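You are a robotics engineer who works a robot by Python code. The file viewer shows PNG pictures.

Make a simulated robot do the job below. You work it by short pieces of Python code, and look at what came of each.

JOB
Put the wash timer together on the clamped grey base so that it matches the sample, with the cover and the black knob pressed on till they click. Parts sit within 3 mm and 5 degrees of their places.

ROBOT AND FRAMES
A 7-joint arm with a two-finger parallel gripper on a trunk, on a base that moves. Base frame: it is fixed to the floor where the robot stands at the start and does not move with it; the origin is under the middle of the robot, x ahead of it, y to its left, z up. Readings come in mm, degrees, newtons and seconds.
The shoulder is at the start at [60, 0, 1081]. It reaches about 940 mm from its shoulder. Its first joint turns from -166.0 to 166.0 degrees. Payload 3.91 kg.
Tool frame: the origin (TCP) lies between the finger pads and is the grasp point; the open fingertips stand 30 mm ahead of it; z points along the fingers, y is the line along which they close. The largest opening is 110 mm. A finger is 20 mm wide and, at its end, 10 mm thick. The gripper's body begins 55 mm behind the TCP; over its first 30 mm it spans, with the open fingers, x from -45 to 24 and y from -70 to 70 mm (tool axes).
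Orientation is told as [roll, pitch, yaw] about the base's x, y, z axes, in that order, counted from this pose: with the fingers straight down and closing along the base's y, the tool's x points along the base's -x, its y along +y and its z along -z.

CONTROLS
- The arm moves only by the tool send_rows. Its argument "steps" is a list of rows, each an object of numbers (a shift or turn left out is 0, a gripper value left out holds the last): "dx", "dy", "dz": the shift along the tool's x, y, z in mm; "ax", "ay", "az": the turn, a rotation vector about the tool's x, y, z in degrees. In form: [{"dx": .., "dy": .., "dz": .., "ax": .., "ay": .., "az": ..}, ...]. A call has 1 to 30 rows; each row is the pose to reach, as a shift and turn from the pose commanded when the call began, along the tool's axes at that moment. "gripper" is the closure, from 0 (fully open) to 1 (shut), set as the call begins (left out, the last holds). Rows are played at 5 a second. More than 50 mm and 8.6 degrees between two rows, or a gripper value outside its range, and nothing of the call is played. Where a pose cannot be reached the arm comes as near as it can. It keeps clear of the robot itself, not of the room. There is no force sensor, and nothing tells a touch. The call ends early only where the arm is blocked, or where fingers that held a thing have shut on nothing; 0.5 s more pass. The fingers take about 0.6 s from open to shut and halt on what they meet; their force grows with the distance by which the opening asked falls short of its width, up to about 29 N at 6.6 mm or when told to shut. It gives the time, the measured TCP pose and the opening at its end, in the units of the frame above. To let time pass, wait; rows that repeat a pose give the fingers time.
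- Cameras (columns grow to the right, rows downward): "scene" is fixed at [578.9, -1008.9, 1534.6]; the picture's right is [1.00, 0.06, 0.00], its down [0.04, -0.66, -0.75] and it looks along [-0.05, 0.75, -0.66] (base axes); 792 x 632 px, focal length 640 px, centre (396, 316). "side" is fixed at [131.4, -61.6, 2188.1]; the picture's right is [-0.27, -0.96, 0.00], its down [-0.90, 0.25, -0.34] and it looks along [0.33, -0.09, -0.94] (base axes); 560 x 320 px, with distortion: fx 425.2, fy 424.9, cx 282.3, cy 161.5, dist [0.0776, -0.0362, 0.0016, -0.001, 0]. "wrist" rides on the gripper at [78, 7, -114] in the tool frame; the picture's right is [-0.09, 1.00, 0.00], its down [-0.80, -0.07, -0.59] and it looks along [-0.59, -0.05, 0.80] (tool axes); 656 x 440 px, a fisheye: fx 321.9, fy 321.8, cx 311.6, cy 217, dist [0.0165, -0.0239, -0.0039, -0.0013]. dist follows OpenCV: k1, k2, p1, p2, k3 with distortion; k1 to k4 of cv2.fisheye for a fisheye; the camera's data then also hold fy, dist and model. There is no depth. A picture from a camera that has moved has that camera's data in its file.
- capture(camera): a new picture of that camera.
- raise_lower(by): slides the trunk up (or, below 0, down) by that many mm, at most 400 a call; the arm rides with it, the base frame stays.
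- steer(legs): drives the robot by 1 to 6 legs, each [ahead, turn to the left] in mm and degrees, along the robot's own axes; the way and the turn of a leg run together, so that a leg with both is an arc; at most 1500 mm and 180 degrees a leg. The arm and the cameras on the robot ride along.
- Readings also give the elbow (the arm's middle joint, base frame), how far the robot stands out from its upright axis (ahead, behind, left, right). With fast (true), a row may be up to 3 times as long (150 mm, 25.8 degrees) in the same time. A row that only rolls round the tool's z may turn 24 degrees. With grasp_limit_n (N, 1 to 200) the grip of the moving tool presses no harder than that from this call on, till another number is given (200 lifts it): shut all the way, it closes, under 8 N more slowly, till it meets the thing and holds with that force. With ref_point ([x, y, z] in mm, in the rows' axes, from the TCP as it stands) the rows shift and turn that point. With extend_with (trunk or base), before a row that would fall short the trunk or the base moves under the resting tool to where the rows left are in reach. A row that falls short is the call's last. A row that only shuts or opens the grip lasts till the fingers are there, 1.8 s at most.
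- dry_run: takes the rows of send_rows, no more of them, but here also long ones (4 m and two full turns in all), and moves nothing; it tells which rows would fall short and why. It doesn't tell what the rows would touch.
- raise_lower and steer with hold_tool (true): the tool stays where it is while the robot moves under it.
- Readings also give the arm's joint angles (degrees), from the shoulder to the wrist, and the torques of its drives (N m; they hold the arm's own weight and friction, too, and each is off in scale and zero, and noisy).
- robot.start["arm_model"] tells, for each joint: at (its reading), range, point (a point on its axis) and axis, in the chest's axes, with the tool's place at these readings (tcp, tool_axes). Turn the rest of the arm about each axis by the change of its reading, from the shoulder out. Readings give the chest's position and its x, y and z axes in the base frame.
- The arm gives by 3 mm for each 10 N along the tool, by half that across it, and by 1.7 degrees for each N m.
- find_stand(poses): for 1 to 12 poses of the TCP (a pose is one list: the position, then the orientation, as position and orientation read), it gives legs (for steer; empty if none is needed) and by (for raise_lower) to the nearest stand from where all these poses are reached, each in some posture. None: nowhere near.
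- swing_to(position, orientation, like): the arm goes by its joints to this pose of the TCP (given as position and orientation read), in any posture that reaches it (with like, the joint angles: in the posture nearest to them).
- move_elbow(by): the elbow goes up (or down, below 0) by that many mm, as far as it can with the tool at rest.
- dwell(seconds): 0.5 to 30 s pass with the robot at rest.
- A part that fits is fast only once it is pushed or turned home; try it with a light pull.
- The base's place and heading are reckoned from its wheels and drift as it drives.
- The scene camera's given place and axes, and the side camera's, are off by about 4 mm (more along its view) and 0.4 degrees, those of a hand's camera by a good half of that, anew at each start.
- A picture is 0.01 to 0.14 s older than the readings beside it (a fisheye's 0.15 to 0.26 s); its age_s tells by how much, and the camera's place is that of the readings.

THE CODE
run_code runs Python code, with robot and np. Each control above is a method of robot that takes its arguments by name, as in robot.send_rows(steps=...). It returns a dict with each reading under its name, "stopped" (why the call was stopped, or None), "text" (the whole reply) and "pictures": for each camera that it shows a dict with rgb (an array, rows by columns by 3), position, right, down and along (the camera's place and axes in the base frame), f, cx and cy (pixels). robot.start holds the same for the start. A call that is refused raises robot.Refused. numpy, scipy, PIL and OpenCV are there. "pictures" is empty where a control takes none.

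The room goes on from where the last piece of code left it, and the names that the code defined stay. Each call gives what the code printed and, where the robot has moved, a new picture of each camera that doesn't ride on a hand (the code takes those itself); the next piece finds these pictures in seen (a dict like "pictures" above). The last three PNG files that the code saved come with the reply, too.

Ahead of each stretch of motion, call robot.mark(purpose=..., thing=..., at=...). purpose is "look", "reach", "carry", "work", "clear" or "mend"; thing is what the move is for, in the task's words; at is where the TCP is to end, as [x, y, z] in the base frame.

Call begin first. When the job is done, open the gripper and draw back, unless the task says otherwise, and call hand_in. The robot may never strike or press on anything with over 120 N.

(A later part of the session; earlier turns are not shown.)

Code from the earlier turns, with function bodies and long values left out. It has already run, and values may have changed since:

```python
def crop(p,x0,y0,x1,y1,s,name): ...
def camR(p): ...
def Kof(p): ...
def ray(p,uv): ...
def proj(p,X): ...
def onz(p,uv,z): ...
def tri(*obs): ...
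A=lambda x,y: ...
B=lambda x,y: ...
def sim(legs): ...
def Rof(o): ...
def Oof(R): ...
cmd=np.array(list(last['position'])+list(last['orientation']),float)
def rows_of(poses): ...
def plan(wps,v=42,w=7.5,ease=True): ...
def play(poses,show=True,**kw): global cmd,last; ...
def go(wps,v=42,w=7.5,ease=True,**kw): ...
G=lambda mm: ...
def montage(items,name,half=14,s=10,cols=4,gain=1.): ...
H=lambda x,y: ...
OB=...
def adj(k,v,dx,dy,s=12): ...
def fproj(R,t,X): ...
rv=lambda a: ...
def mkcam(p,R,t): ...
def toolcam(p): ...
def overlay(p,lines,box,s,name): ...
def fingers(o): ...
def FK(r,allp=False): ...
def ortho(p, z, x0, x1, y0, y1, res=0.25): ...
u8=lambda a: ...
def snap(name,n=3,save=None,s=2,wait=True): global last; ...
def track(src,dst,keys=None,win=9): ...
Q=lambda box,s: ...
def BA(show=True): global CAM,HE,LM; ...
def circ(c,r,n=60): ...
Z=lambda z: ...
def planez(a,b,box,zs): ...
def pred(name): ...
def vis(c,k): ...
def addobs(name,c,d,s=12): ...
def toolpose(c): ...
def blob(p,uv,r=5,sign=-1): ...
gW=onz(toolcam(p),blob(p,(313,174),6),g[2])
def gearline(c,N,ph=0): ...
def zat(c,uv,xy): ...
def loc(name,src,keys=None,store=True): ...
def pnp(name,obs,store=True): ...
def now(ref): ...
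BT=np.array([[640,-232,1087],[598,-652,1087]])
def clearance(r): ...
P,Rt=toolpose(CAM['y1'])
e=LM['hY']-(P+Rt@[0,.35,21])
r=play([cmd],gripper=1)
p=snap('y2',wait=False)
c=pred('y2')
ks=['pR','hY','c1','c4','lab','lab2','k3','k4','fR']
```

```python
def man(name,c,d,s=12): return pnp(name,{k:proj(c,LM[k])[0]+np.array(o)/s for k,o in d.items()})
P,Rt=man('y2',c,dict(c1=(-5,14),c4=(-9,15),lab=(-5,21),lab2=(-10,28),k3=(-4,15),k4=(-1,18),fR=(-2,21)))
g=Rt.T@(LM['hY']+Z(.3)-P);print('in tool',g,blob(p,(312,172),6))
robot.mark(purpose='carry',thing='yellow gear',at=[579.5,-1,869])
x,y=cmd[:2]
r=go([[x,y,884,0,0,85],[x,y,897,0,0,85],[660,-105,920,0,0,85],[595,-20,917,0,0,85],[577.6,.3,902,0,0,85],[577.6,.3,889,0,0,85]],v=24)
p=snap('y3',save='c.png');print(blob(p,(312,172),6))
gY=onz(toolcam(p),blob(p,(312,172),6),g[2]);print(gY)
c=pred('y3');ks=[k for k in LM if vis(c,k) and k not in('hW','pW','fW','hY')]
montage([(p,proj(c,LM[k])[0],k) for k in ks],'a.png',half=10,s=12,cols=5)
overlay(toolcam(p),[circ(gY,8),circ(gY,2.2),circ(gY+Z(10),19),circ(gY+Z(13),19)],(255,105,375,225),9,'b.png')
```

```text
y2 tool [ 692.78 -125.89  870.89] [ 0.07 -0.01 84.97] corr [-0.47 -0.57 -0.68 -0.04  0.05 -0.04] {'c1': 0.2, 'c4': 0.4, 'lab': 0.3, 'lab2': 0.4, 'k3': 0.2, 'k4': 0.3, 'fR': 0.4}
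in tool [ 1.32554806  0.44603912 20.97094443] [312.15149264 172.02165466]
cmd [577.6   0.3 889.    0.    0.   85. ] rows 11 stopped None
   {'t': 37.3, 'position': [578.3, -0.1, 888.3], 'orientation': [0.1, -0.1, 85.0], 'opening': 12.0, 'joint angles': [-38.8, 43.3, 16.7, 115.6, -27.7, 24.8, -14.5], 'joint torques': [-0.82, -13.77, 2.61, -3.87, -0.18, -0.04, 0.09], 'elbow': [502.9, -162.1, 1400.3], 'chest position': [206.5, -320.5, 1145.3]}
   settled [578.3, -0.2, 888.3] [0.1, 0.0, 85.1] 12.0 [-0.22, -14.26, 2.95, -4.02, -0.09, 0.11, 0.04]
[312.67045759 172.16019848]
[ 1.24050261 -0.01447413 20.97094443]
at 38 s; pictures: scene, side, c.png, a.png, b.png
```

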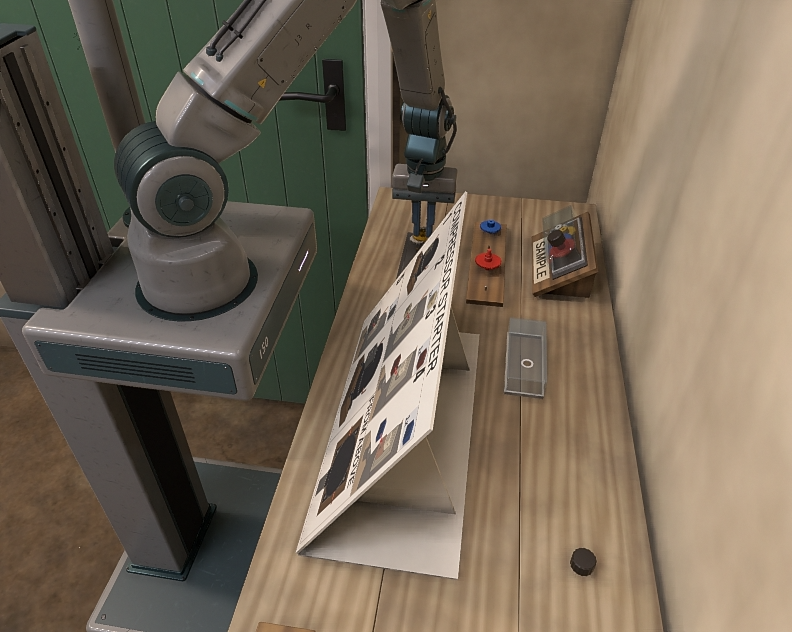

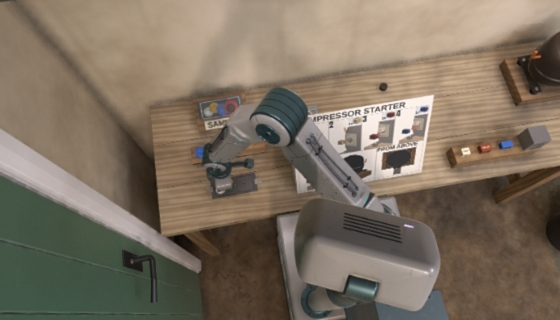

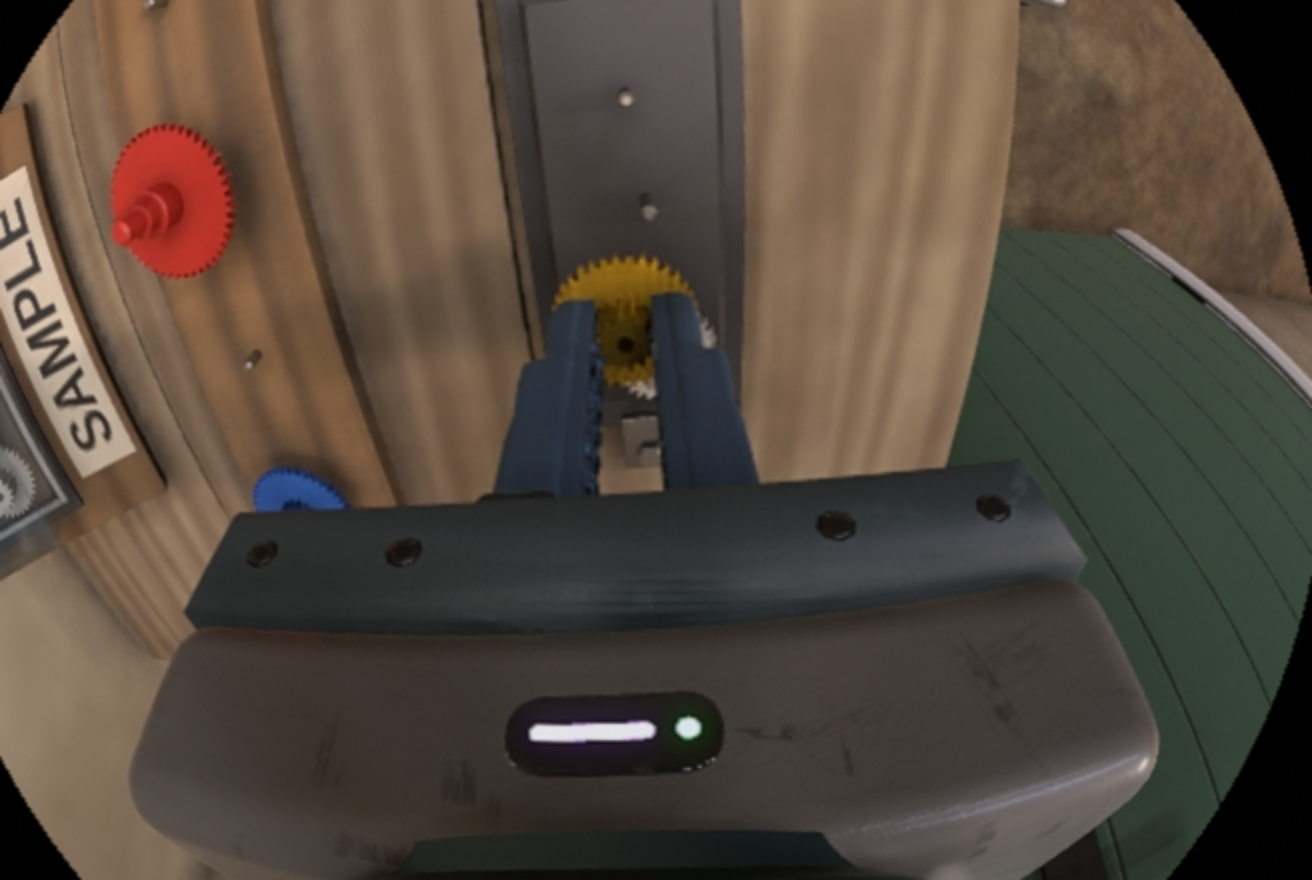

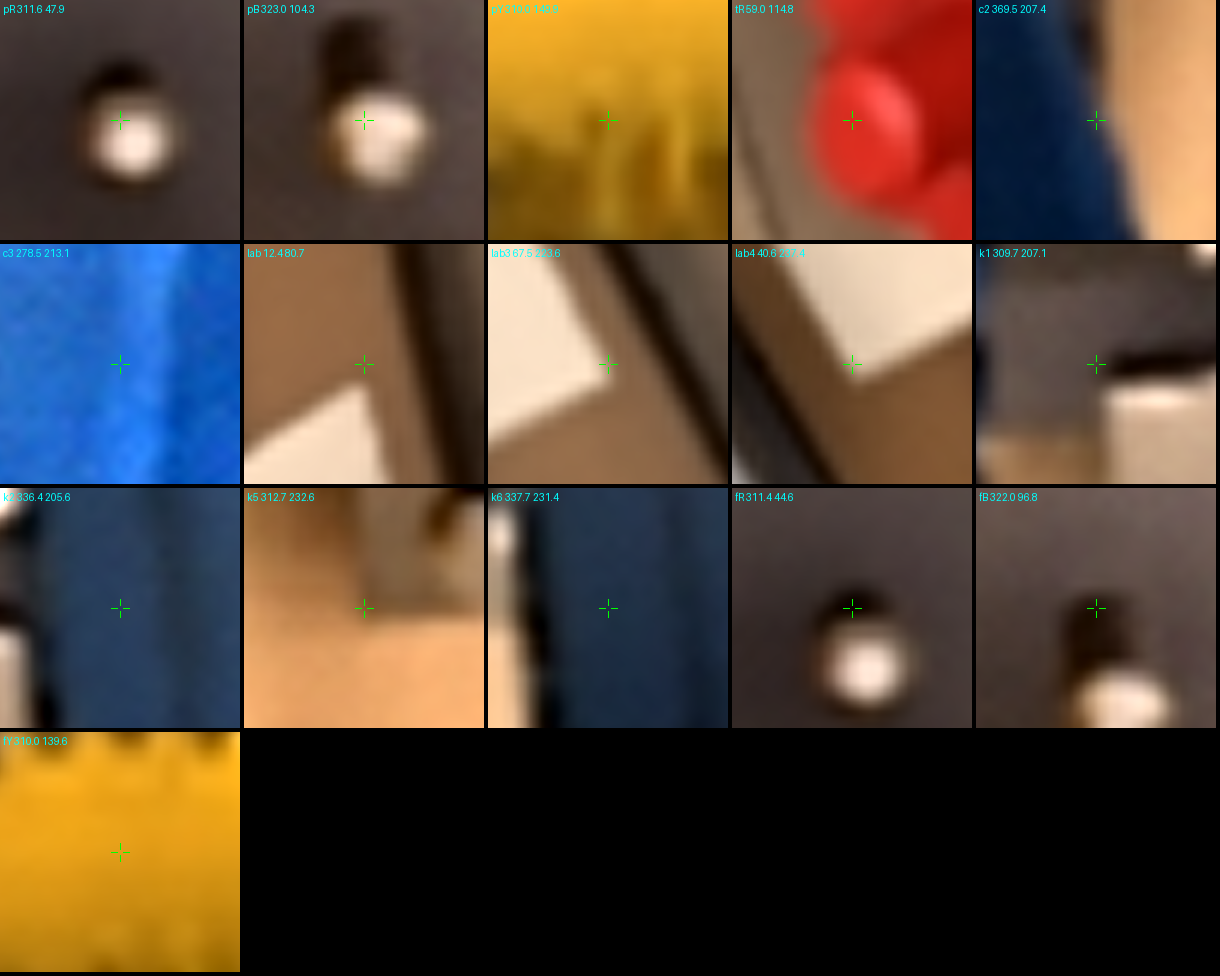

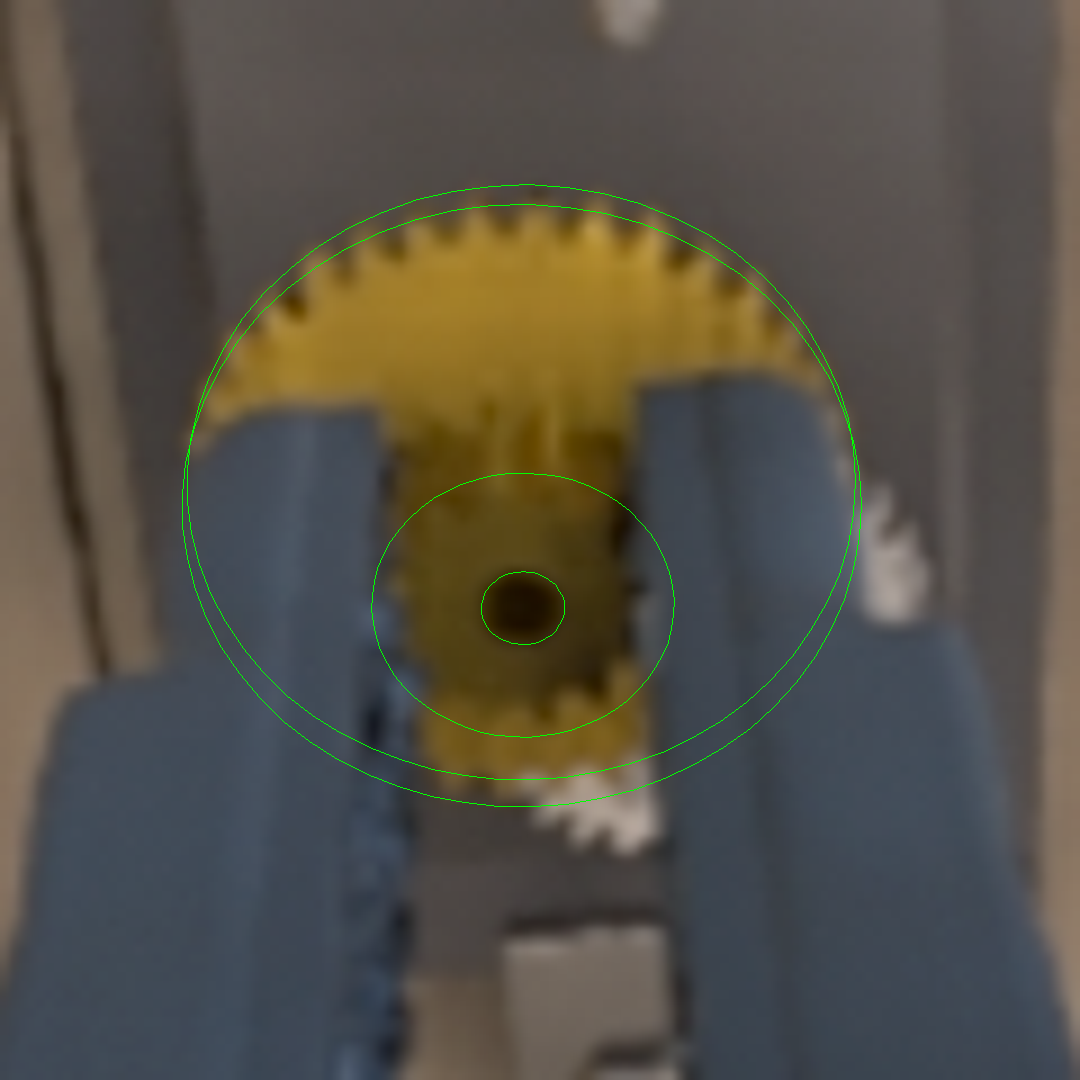

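```python
P,Rt=man('y3',c,dict(pR=(10,19),pB=(11,17),tR=(4,14),lab=(0,16),lab3=(6,17),lab4=(3,23),k1=(8,22),k5=(-1,13),fB=(6,18)))
e=P+Rt@(gY+Z(20))-LM['pY'];print('bottom-pin',e)
b=cmd.copy();b[:2]-=e[:2]
r=play([b+[0,0,dz,0,0,0] for dz in(-.7,-2.2)])
p=snap('y4');P,Rt=loc('y4','y3');e=P+Rt@(gY+Z(20))-LM['pY'];print('bottom-pin',e)
if np.hypot(*e[:2])<.9:
    b=cmd.copy();b[:2]-=e[:2]*.5
    r=play([b+[0,0,dz,0,0,0] for dz in(-1.5,-3.5,-6,-8.5,-10.5,-11.5)])
    p=snap('y5');P,Rt=loc('y5','y3');e=P+Rt@(gY+Z(20))-LM['pY'];print('bottom-pin',e,blob(p,(312,172),6))
overlay(toolcam(p),[circ(gY,2.2),circ(gY+Z(10),19)],(255,105,375,225),8,'b.png')
```

```text
y3 tool [578.6   -0.87 887.97] [ 0.05  0.   84.95] corr [ 0.38 -0.55 -0.32 -0.08  0.06 -0.04] {'pR': 0.1, 'pB': 0.2, 'tR': 0.4, 'lab': 0.1, 'lab3': 0.2, 'lab4': 0.6, 'k1': 0.5, 'k5': 0.7, 'fB': 0.2}
bottom-pin [-1.06020539 -0.81766427  5.23764667]
cmd [578.66   1.12 886.8    0.     0.    85.  ] rows 2 stopped None
   {'t': 38.5, 'position': [579.2, 0.9, 887.1], 'orientation': [0.1, -0.1, 85.0], 'opening': 12.0, 'joint angles': [-39.0, 43.7, 16.7, 115.2, -27.7, 24.9, -14.5], 'joint torques': [-1.01, -13.95, 2.7, -4.18, -0.14, -0.01, 0.11], 'elbow': [502.8, -162.1, 1392.7], 'chest position': [206.6, -320.5, 1145.3]}
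   settled [579.2, 0.9, 887.0] [0.1, -0.1, 85.1] 12.0 [-0.38, -14.13, 2.85, -3.85, -0.09, 0.1, 0.05]
y4 tool [579.73   0.82 886.43] [ 0.05 -0.   84.98] corr [ 0.43 -0.41 -0.81 -0.08  0.06 -0.04] {'pR': 0.1, 'pB': 0.3, 'tR': 0.6, 'lab': 0.1, 'lab3': 0.4, 'lab4': 0.8, 'k1': 0.2, 'k5': 0.5, 'fB': 0.3}
bottom-pin [0.0695189  0.88084377 3.69640192]
cmd [578.63   0.68 875.3    0.     0.    85.  ] rows 6 stopped None
   {'t': 40.5, 'position': [579.1, 0.7, 874.6], 'orientation': [0.1, 0.0, 85.1], 'opening': 12.0, 'joint angles': [-39.6, 45.0, 15.8, 115.0, -28.3, 23.7, -14.1], 'joint torques': [-0.48, -14.34, 2.76, -4.21, -0.16, 0.13, 0.06], 'elbow': [504.4, -154.8, 1386.9], 'chest position': [206.6, -320.4, 1145.3]}
   settled [579.1, 0.6, 874.8] [0.1, 0.0, 85.1] 12.0 [-0.14, -14.59, 2.91, -4.26, -0.14, -0.02, 0.07]
y5 tool [579.85   0.29 875.48] [-0.02 -0.01 85.01] corr [-0.21 -0.41  0.92 -0.08 -0.01 -0.02] {'pR': 0.1, 'pB': 0.2, 'tR': 0.7, 'lab3': 0.7, 'k1': 0.0, 'fB': 0.7}
bottom-pin [ 0.24141331  0.34975843 -7.25619572] [312.36820047 172.00353187]
at 41 s; pictures: scene, side, b.png
```

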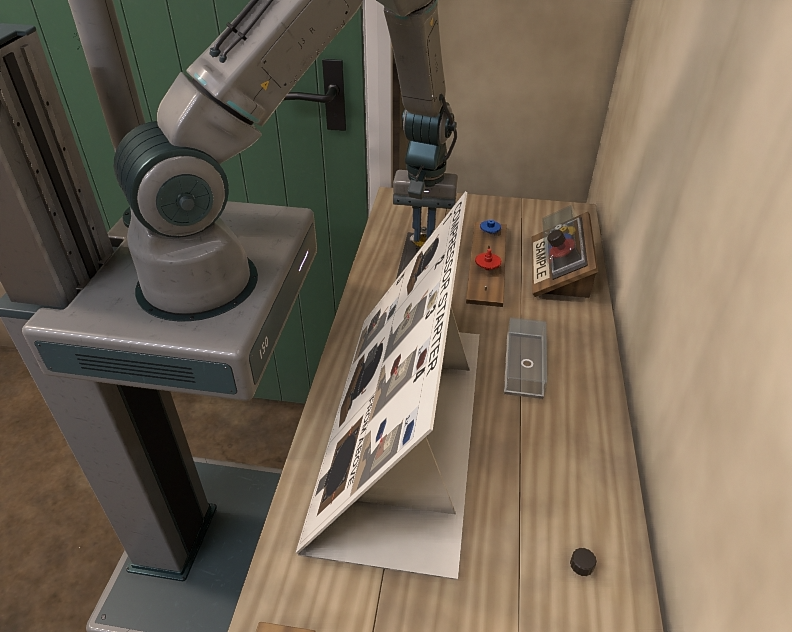

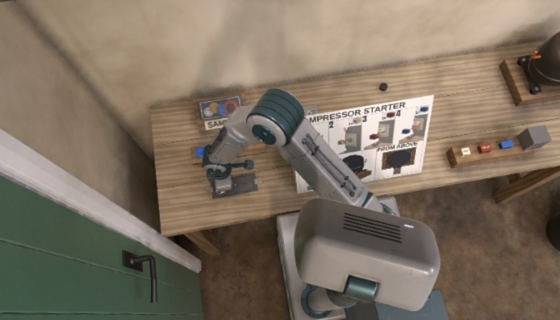

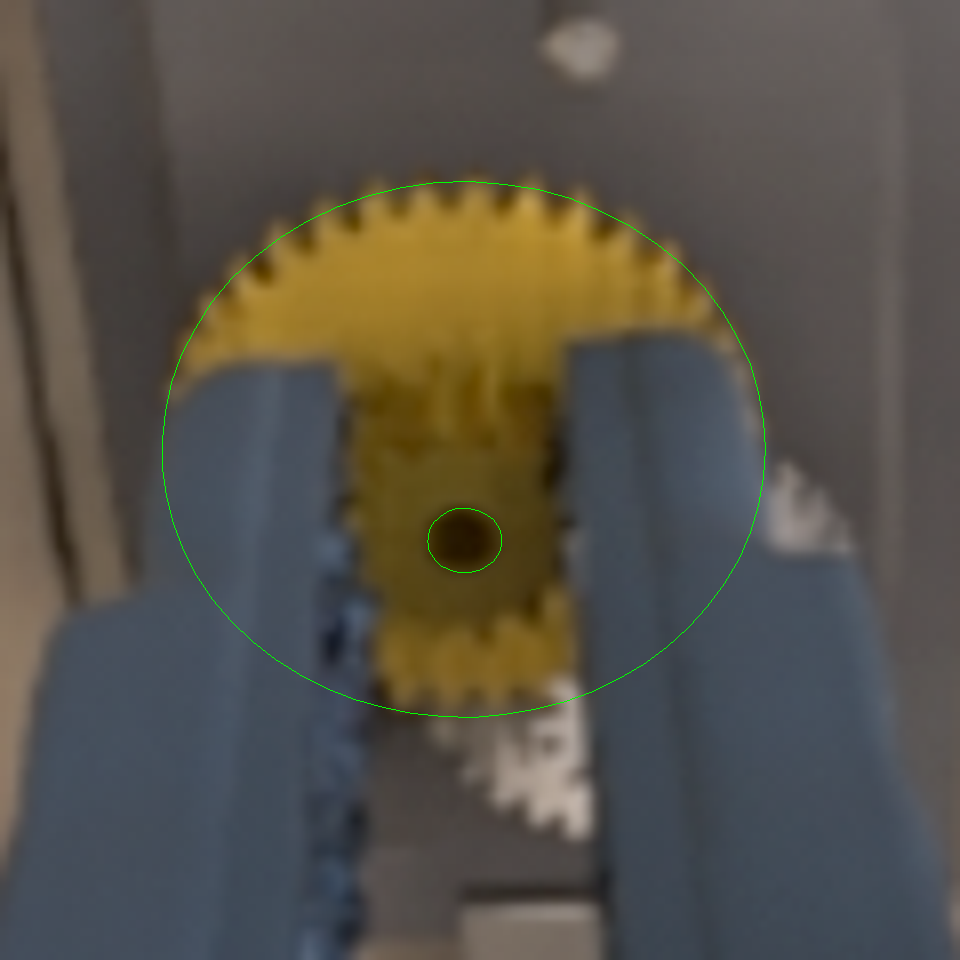

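```python
b=cmd.copy()
r=play([b+[-.1,-.15,dz,0,0,0] for dz in(-2,-4.5,-6.5,-7.3)])
P,Rt=now('y5');e=P+Rt@(gY+Z(20))-LM['fY'];print('bottom-foot',e)
assert r['position'][2]<869.6
robot.mark(purpose='clear',thing='yellow gear',at=[579,0,900])
r=play([cmd],gripper=G(30))
p=snap('y6',wait=False)
c=pred('y6');w=LM['fY']+Z(20);w2=LM['fW']+Z(16)
overlay(c,[circ(w,2.2),circ(w-Z(10),19),circ(w2,2.2)],(255,105,375,225),8,'b.png')
robot.mark(purpose='reach',thing='blue gear',at=[710.7,55.8,875.5])
x,y=cmd[:2]
r=go([[x,y,890,0,0,85],[610,18,912,0,0,85],[690,50,914,0,0,85],[709,56.5,898,0,0,85]],v=30)
p=snap('b1',save='c.png')
c=pred('b1');ks=[k for k in LM if vis(c,k) and k not in('hW','pW','fW','hY','pY','fY')]
montage([(p,proj(c,LM[k])[0],k) for k in ks],'a.png',half=10,s=12,cols=5)
```

```text
cmd [578.53   0.53 868.     0.     0.    85.  ] rows 4 stopped None
   {'t': 41.8, 'position': [579.7, -0.8, 867.9], 'orientation': [0.0, -0.2, 84.9], 'opening': 12.0, 'joint angles': [-39.9, 45.9, 15.2, 114.9, -28.6, 22.7, -13.8], 'joint torques': [0.36, -12.74, 0.77, -2.81, -0.27, 0.47, 0.12], 'elbow': [510.1, -152.9, 1383.4], 'chest position': [206.5, -320.5, 1145.4]}
bottom-foot [-0.37632736 -0.81276846  0.89551944]
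cmd [578.53   0.53 868.     0.     0.    85.  ] rows 1 stopped None
   {'t': 42.4, 'position': [580.0, -1.0, 867.4], 'orientation': [0.0, -0.2, 84.9], 'opening': 30.4, 'joint angles': [-40.0, 45.9, 15.1, 114.9, -28.7, 22.6, -13.8], 'joint torques': [-1.06, -13.29, 2.5, -3.77, -0.15, 0.04, 0.12], 'elbow': [510.1, -152.9, 1383.4], 'chest position': [206.5, -320.6, 1145.3]}
cmd [709.   56.5 898.    0.    0.   85. ] rows 8 stopped None
   {'t': 44.6, 'position': [711.2, 55.0, 896.6], 'orientation': [0.0, -0.2, 84.9], 'opening': 30.4, 'joint angles': [-33.3, 55.4, 20.9, 85.8, -25.0, 43.4, -26.9], 'joint torques': [-0.25, -17.39, 4.22, -6.51, -0.1, 0.19, 0.01], 'elbow': [557.7, -162.2, 1332.9], 'chest position': [206.7, -320.5, 1145.3]}
   settled [711.3, 55.0, 896.9] [0.0, -0.2, 84.9] 30.4 [-0.42, -17.32, 4.24, -6.04, -0.09, 0.07, 0.08]
at 45 s; pictures: scene, side, b.png, c.png, a.png
```

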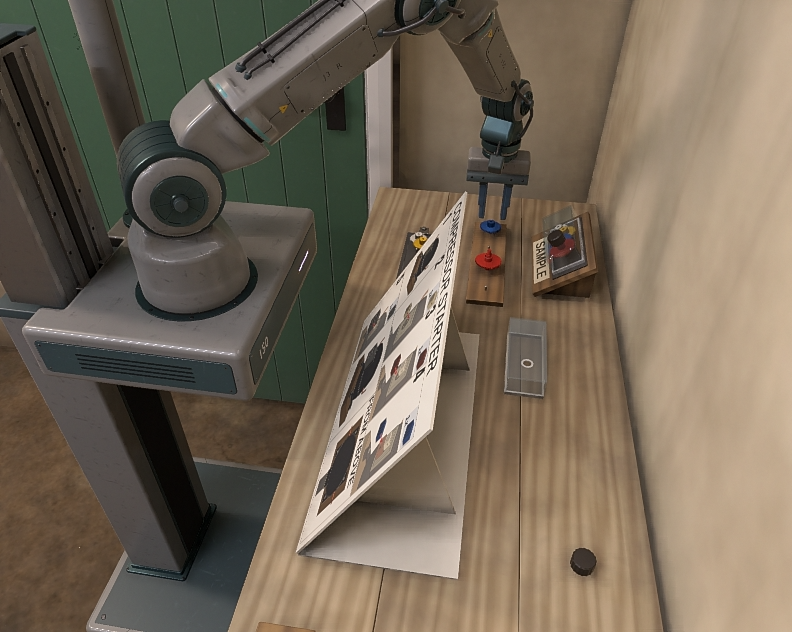

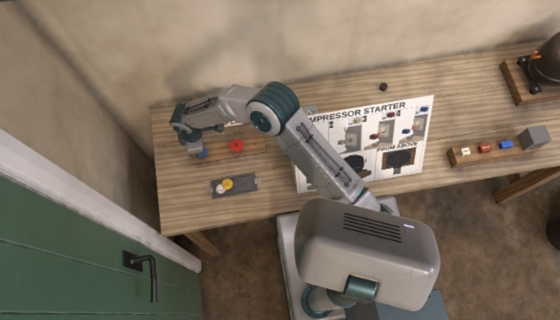

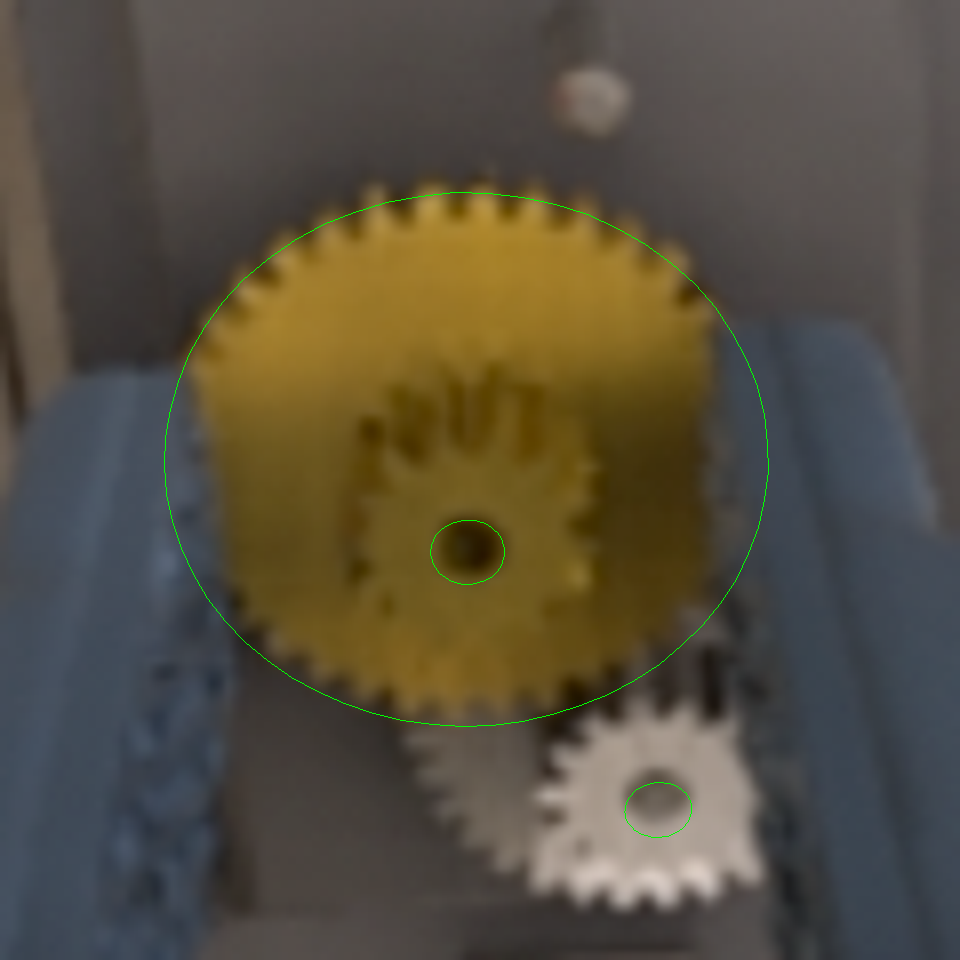

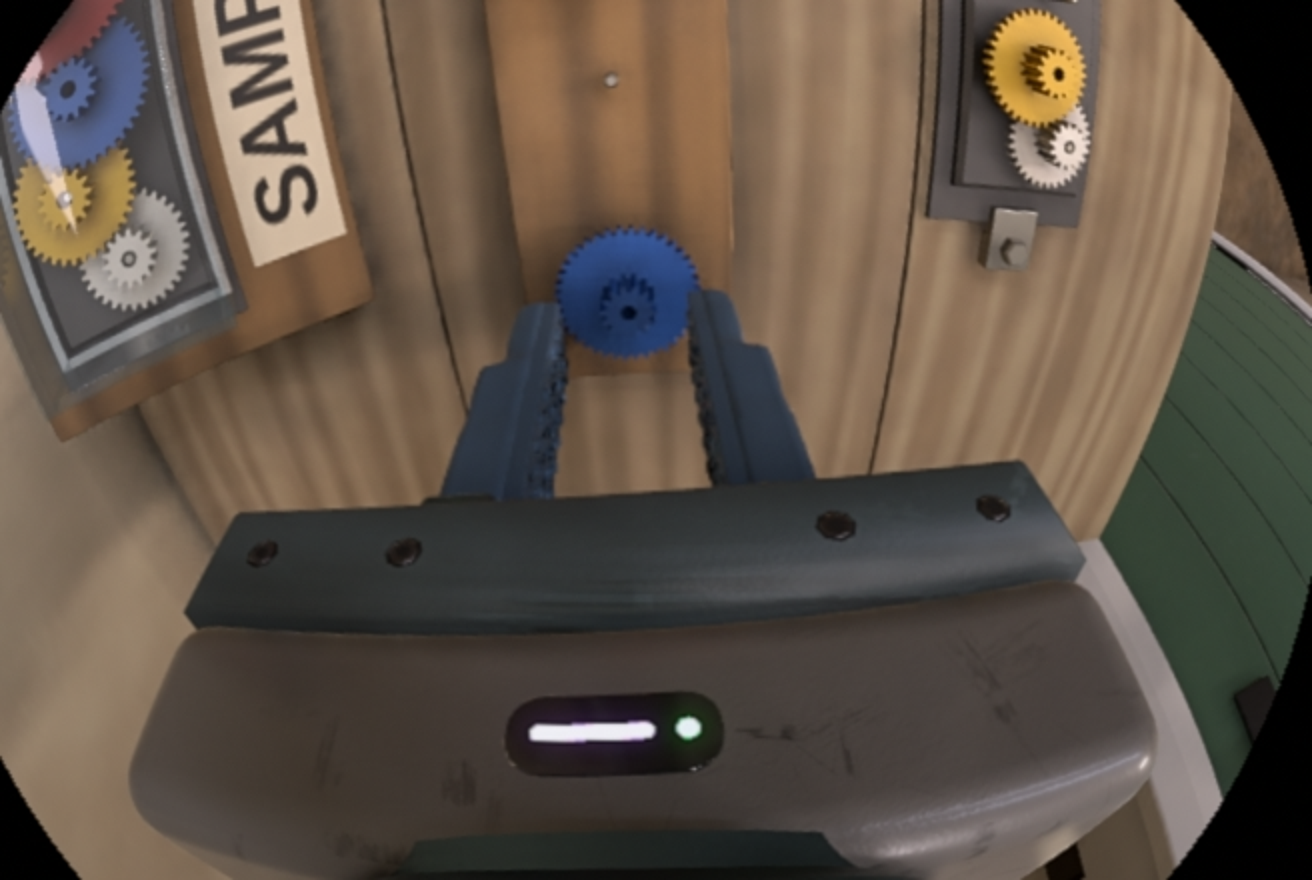

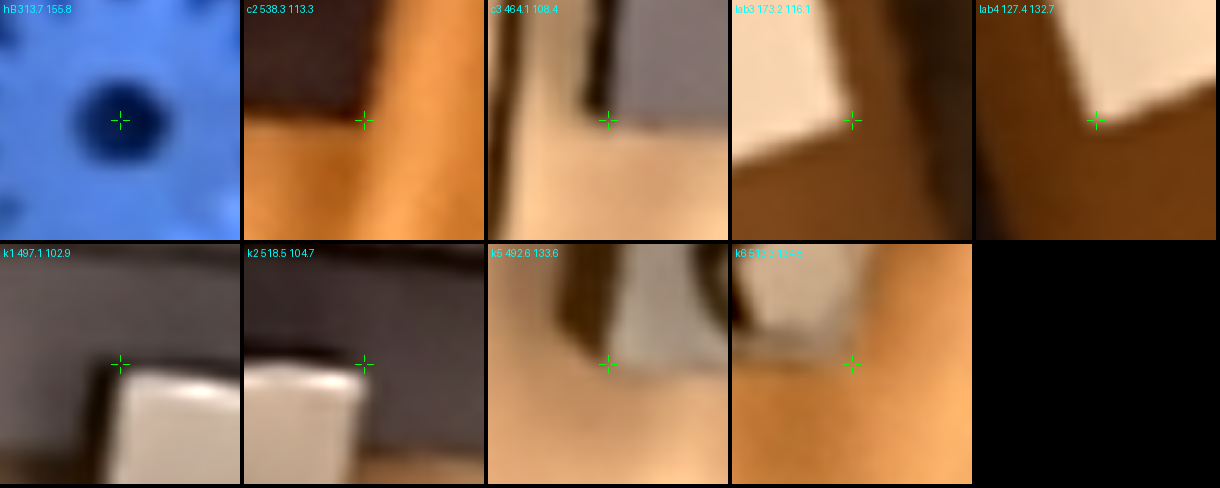

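```python
P,Rt=man('b1',c,dict(hB=(2,3),c2=(-1,6),c3=(-2,3),lab3=(1,6),lab4=(-4,9),k1=(2,4),k2=(2,5),k5=(-4,4),k6=(-2,6)))
for n,uv,k in(('yellow',H(1058,74),'pY'),('white',H(1069,147),'pW')): print(n,'top',zat(CAM['b1'],blob(p,uv,4.5),LM[k]))
e=LM['hB']-(P+Rt@[0,.2,21]);print(P,e)
r=go([[cmd[0]+e[0],cmd[1]+e[1],875.5,0,0,85]],v=14)
r=play([cmd],gripper=1)
p=snap('b2',wait=False)
c=pred('b2');ks=['hB','c2','c3','lab3','lab4','k1','k2','k5','k6']
montage([(p,proj(c,LM[k])[0],k) for k in ks],'a.png',half=10,s=12,cols=5)
overlay(c,[],(255,95,375,215),8,'b.png')
```

```text
b1 tool [711.15  54.51 897.12] [ 0.04 -0.18 85.01] corr [ 0.04 -0.23 -0.14 -0.    0.03  0.  ] {'hB': 0.3, 'c2': 0.2, 'c3': 0.2, 'lab3': 0.2, 'lab4': 0.4, 'k1': 0.2, 'k2': 0.2, 'k5': 0.3, 'k6': 0.2}
Traceback (most recent call last):
  File "code30", line 3, in <module>
    for n,uv,k in(('yellow',H(1058,74),'pY'),('white',H(1069,147),'pW')): print(n,'top',zat(CAM['b1'],blob(p,uv,4.5),LM[k]))
                                                                                                      ~~~~^^^^^^^^^^
  File "code18", line 7, in blob
    a=cv2.warpAffine(g,T,(n,n),flags=cv2.INTER_CUBIC|cv2.WARP_INVERSE_MAP);yy,xx=np.mgrid[:n,:n]/4-r;m=np.hypot(xx,yy)<=r
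cv2.error: OpenCV(4.12.0) :-1: error: (-5:Bad argument) in function 'warpAffine'
> Overload resolution failed:
>  - Can't parse 'dsize'. Sequence item with index 0 has a wrong type
>  - Can't parse 'dsize'. Sequence item with index 0 has a wrong type
at 45 s; pictures: none, as the robot has not moved
```

```python
for n,uv,k in(('yellow',H(1058,74),'pY'),('white',H(1069,147),'pW')): print(n,'top',zat(CAM['b1'],blob(p,uv,4),LM[k]))
e=LM['hB']-(P+Rt@[0,.2,21]);print(P,e)
r=go([[cmd[0]+e[0],cmd[1]+e[1],875.5,0,0,85]],v=14)
r=play([cmd],gripper=1)
p=snap('b2',wait=False)
c=pred('b2');ks=['hB','c2','c3','lab3','lab4','k1','k2','k5','k6']
montage([(p,proj(c,LM[k])[0],k) for k in ks],'a.png',half=10,s=12,cols=5)
overlay(c,[],(255,95,375,215),8,'b.png')
```

```text
yellow top [579.5  -1.2 847.6]
white top [570.9  22.2 842.3]
[711.15279696  54.51027716 897.11964485] [ -0.19532042   1.18635044 -21.80060677]
cmd [708.8   57.69 875.5    0.     0.    85.  ] rows 3 stopped None
   {'t': 46.0, 'position': [710.9, 56.6, 874.4], 'orientation': [0.0, -0.1, 84.9], 'opening': 30.4, 'joint angles': [-34.0, 57.8, 20.2, 84.8, -25.6, 41.9, -26.5], 'joint torques': [-0.77, -17.71, 3.91, -5.69, -0.14, -0.05, 0.11], 'elbow': [563.0, -159.4, 1318.4], 'chest position': [206.7, -320.4, 1145.3]}
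cmd [708.8   57.69 875.5    0.     0.    85.  ] rows 1 stopped None
   {'t': 47.2, 'position': [711.3, 57.9, 874.2], 'orientation': [0.0, -0.1, 84.9], 'opening': 12.1, 'joint angles': [-34.0, 57.7, 20.1, 84.9, -25.6, 41.9, -26.5], 'joint torques': [-0.55, -17.38, 3.89, -5.58, -0.14, -0.07, 0.1], 'elbow': [562.4, -156.7, 1317.0], 'chest position': [206.7, -320.5, 1145.3]}
at 47 s; pictures: scene, side, a.png, b.png
```

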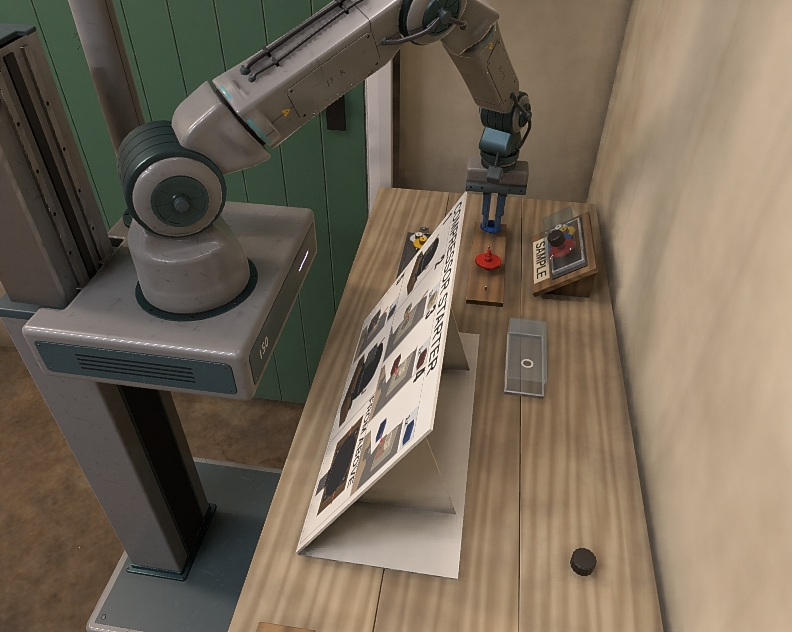

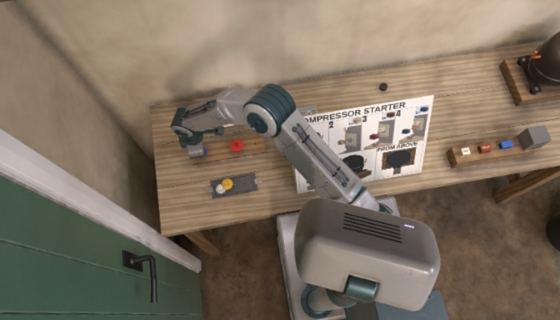

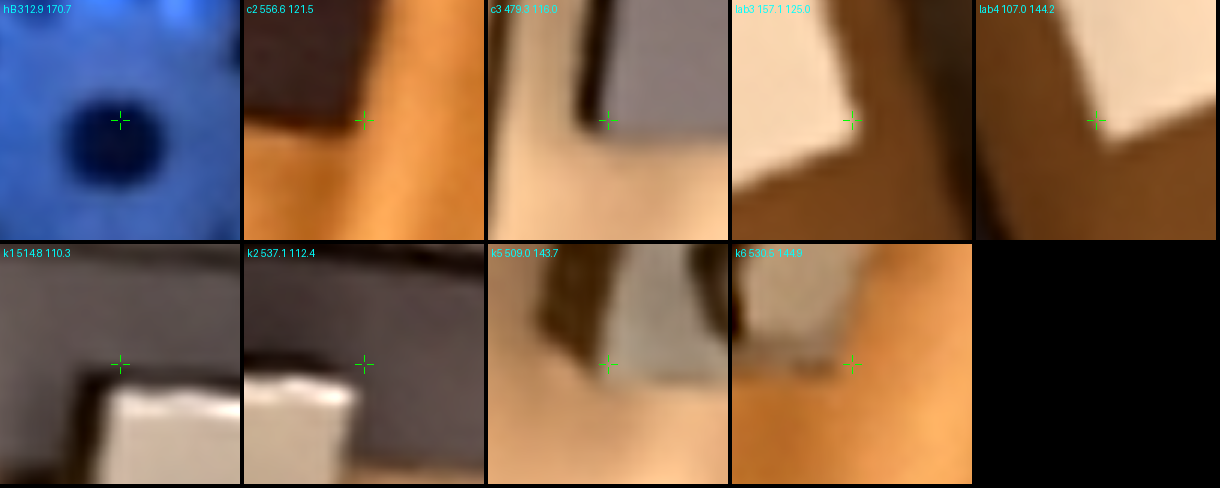

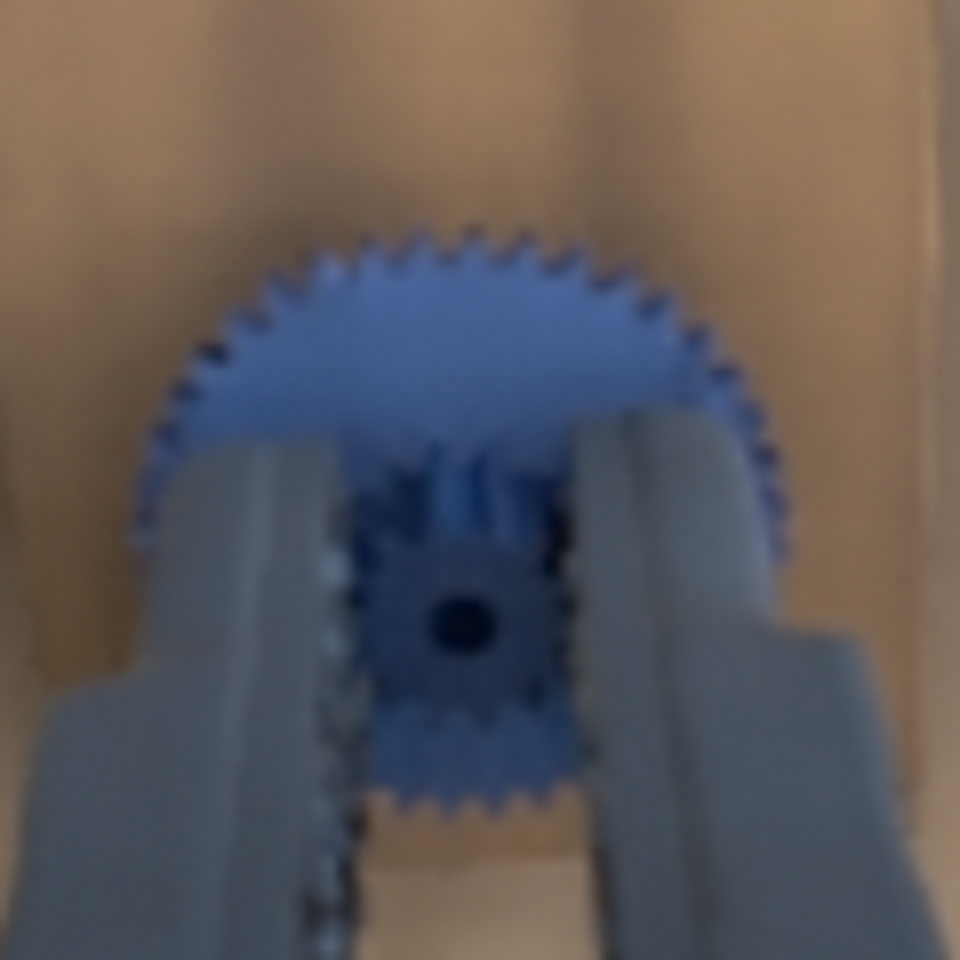

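```python
P,Rt=man('b2',c,dict(c2=(-13,15),c3=(-11,14),lab3=(11,21),lab4=(10,31),k1=(-10,16),k2=(-6,17),k5=(-13,15),k6=(-16,15)))
g=Rt.T@(LM['hB']-Z(.2)-P);print('in tool',g,blob(p,(312,172),6))
robot.mark(purpose='carry',thing='blue gear',at=[568.5,-24.5,871])
x,y=cmd[:2];tx,ty=LM['pB'][:2]-(Rof([0,0,85])@g)[:2]-[1.1,-.8]
r=go([[x,y,887,0,0,85],[x,y,897,0,0,85],[680,40,916,0,0,85],[590,-12,917,0,0,85],[tx,ty,904,0,0,85],[tx,ty,890,0,0,85]],v=24)
p=snap('b3',save='c.png');print(blob(p,(312,172),6))
gB=onz(toolcam(p),blob(p,(312,172),6),g[2]);print(gB)
c=pred('b3');ks=[k for k in LM if vis(c,k) and k not in('hW','pW','fW','hY','hB','pY','fY','pB','fB')]
montage([(p,proj(c,LM[k])[0],k) for k in ks],'a.png',half=10,s=12,cols=5)
overlay(toolcam(p),[circ(gB,2.2),circ(gB+Z(10),21),circ(gB+Z(13),21)],(255,105,375,225),8,'b.png')
```

```text
b2 tool [710.89  56.62 875.52] [ 0.02 -0.09 84.96] corr [-0.19 -1.23  0.45  0.01  0.05 -0.05] {'c2': 0.2, 'c3': 0.3, 'lab3': 0.3, 'lab4': 0.6, 'k1': 0.2, 'k2': 0.5, 'k5': 0.2, 'k6': 0.4}
in tool [ 0.88517564  0.06279147 21.39445855] [312.51217372 172.73167338]
cmd [567.5  -24.09 890.     0.     0.    85.  ] rows 10 stopped None
   {'t': 49.6, 'position': [568.8, -24.8, 889.2], 'orientation': [0.0, -0.1, 84.9], 'opening': 12.2, 'joint angles': [-37.9, 41.1, 15.8, 120.4, -28.2, 21.9, -14.8], 'joint torques': [-1.06, -12.74, 2.5, -3.79, -0.15, 0.01, 0.11], 'elbow': [498.2, -171.7, 1406.7], 'chest position': [206.7, -320.5, 1145.3]}
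   settled [568.9, -24.8, 889.0] [0.0, -0.1, 84.9] 12.2 [-0.23, -13.63, 2.75, -3.62, -0.11, 0.12, 0.06]
[313.03329468 172.74636629]
[ 0.67147686  0.11338158 21.39445855]
at 50 s; pictures: scene, side, c.png, a.png, b.png
```

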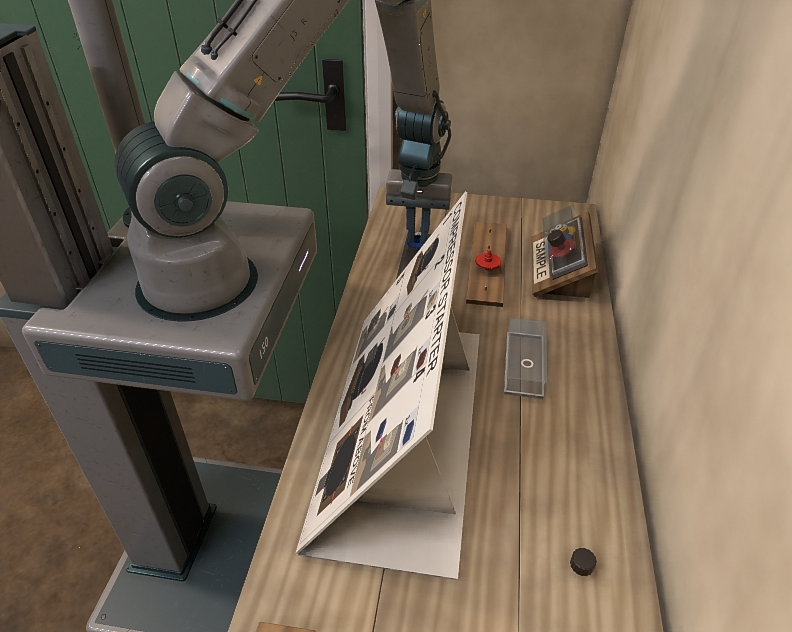

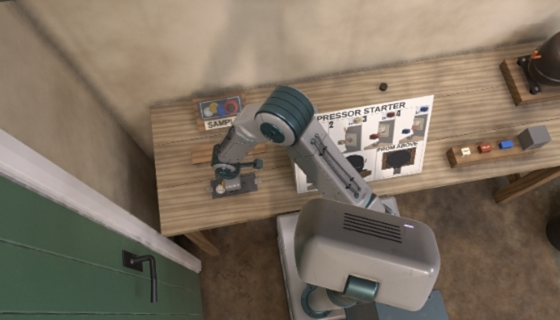

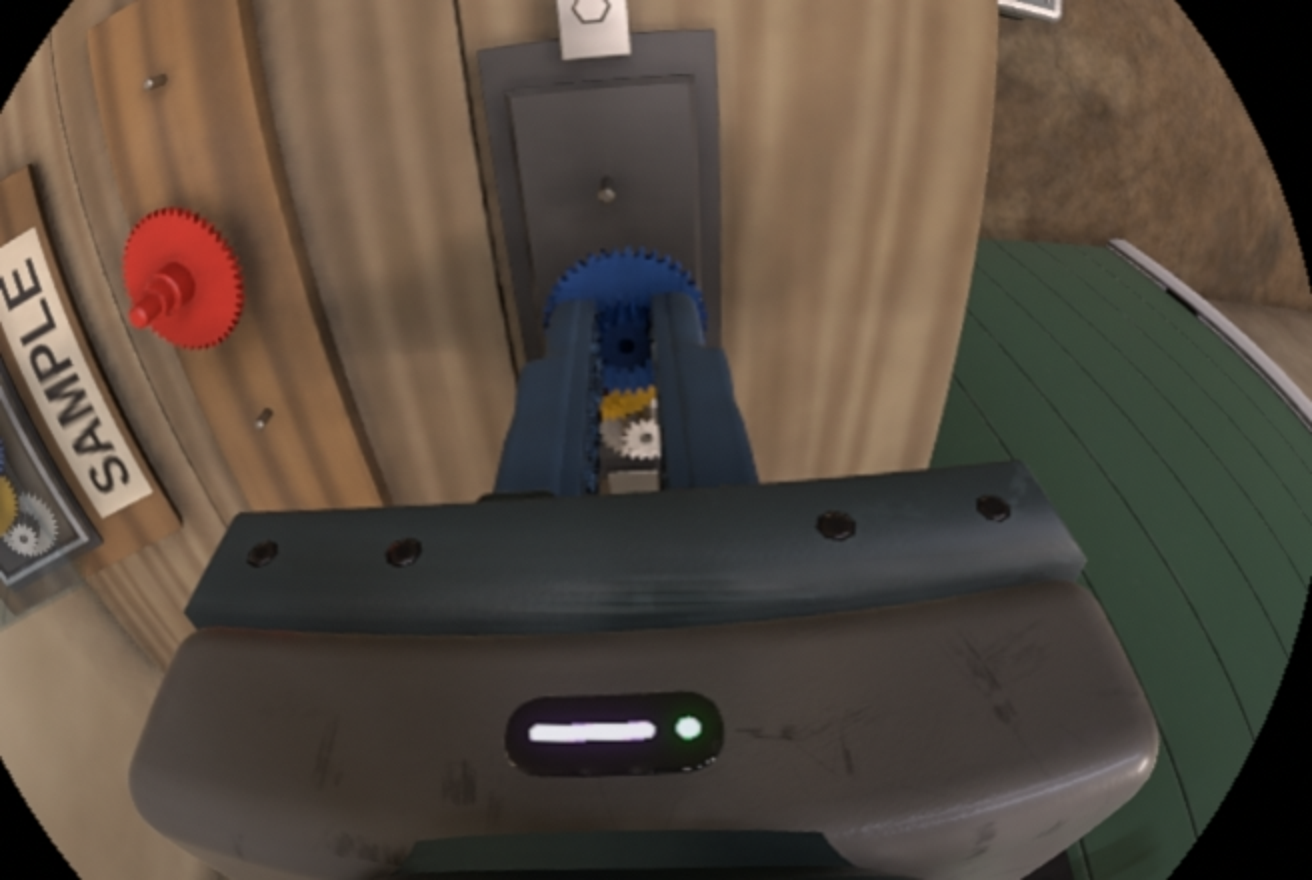

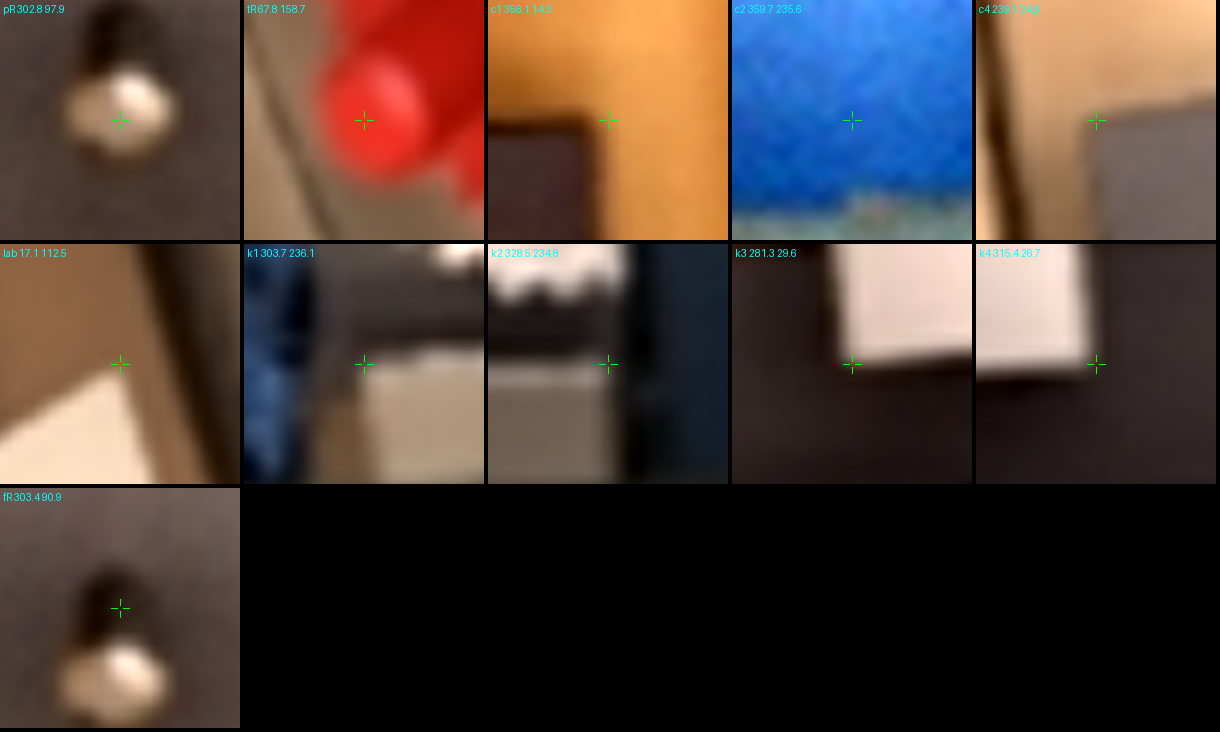

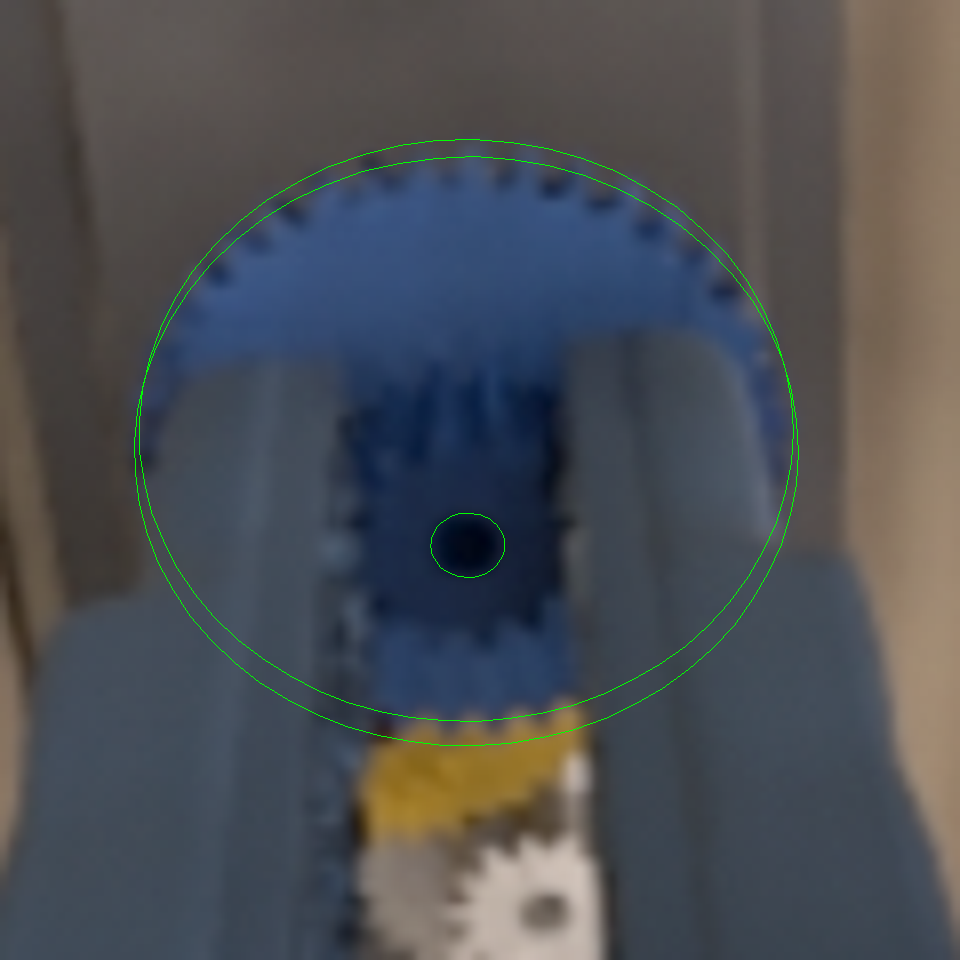

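```python
P,Rt=man('b3',c,dict(pR=(-2,-5),tR=(4,2),c1=(-10,-5),c4=(-7,-1),lab=(1,3),k1=(-3,0),k3=(-6,5),k4=(-4,4),fR=(-3,-6)))
e=P+Rt@(gB+Z(24))-LM['pB'];print('bottom-pin',e)
assert np.hypot(*e[:2])<.8
b=cmd.copy();b[:2]-=e[:2]*.6
r=play([b+[0,0,dz,0,0,0] for dz in(-1,-3,-5.5,-8,-10,-11.5)])
print('z lag',r['position'][2]-cmd[2])
assert r['position'][2]-cmd[2]<.6
b=cmd.copy()
r=play([b+[0,0,dz,0,0,0] for dz in(-2.2,-4.5,-5.8)])
p=snap('b4',wait=False);P,Rt=now('b3');print('bottom-foot',P+Rt@(gB+Z(24))-LM['fB'],blob(p,(312,172),6))
overlay(toolcam(p),[circ(gB,2.2),circ(gB+Z(10),21)],(255,105,375,245),7,'b.png')
```

```text
b3 tool [569.2  -24.96 889.49] [-0.06 -0.04 84.9 ] corr [-0.18  0.06  0.31 -0.    0.03 -0.07] {'pR': 0.3, 'tR': 0.2, 'c1': 0.4, 'c4': 0.3, 'lab': 0.0, 'k1': 0.3, 'k3': 0.4, 'k4': 0.4, 'fR': 0.4}
bottom-pin [0.61475273 0.18403077 2.2426155 ]
cmd [567.13 -24.2  878.5    0.     0.    85.  ] rows 6 stopped None
   {'t': 51.5, 'position': [568.0, -24.7, 878.4], 'orientation': [0.0, -0.1, 84.8], 'opening': 12.2, 'joint angles': [-38.9, 42.7, 14.7, 120.1, -28.9, 20.6, -14.1], 'joint torques': [0.63, -13.64, 2.54, -3.69, -0.15, 0.01, -0.01], 'elbow': [501.6, -166.9, 1402.2], 'chest position': [206.6, -320.4, 1145.3]}
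z lag -0.10000000000002274
cmd [567.13 -24.2  872.7    0.     0.    85.  ] rows 3 stopped None
   {'t': 52.3, 'position': [568.0, -25.4, 872.4], 'orientation': [0.1, -0.1, 84.9], 'opening': 12.2, 'joint angles': [-39.1, 43.5, 14.3, 119.8, -29.1, 20.0, -14.0], 'joint torques': [1.42, -13.07, 1.2, -3.5, -0.25, -0.11, 0.04], 'elbow': [506.5, -162.2, 1396.6], 'chest position': [206.3, -320.5, 1145.3]}
bottom-foot [-0.78303721  0.3653609   0.40693496] [313.51351738 172.90466457]
at 52 s; pictures: scene, side, b.png
```

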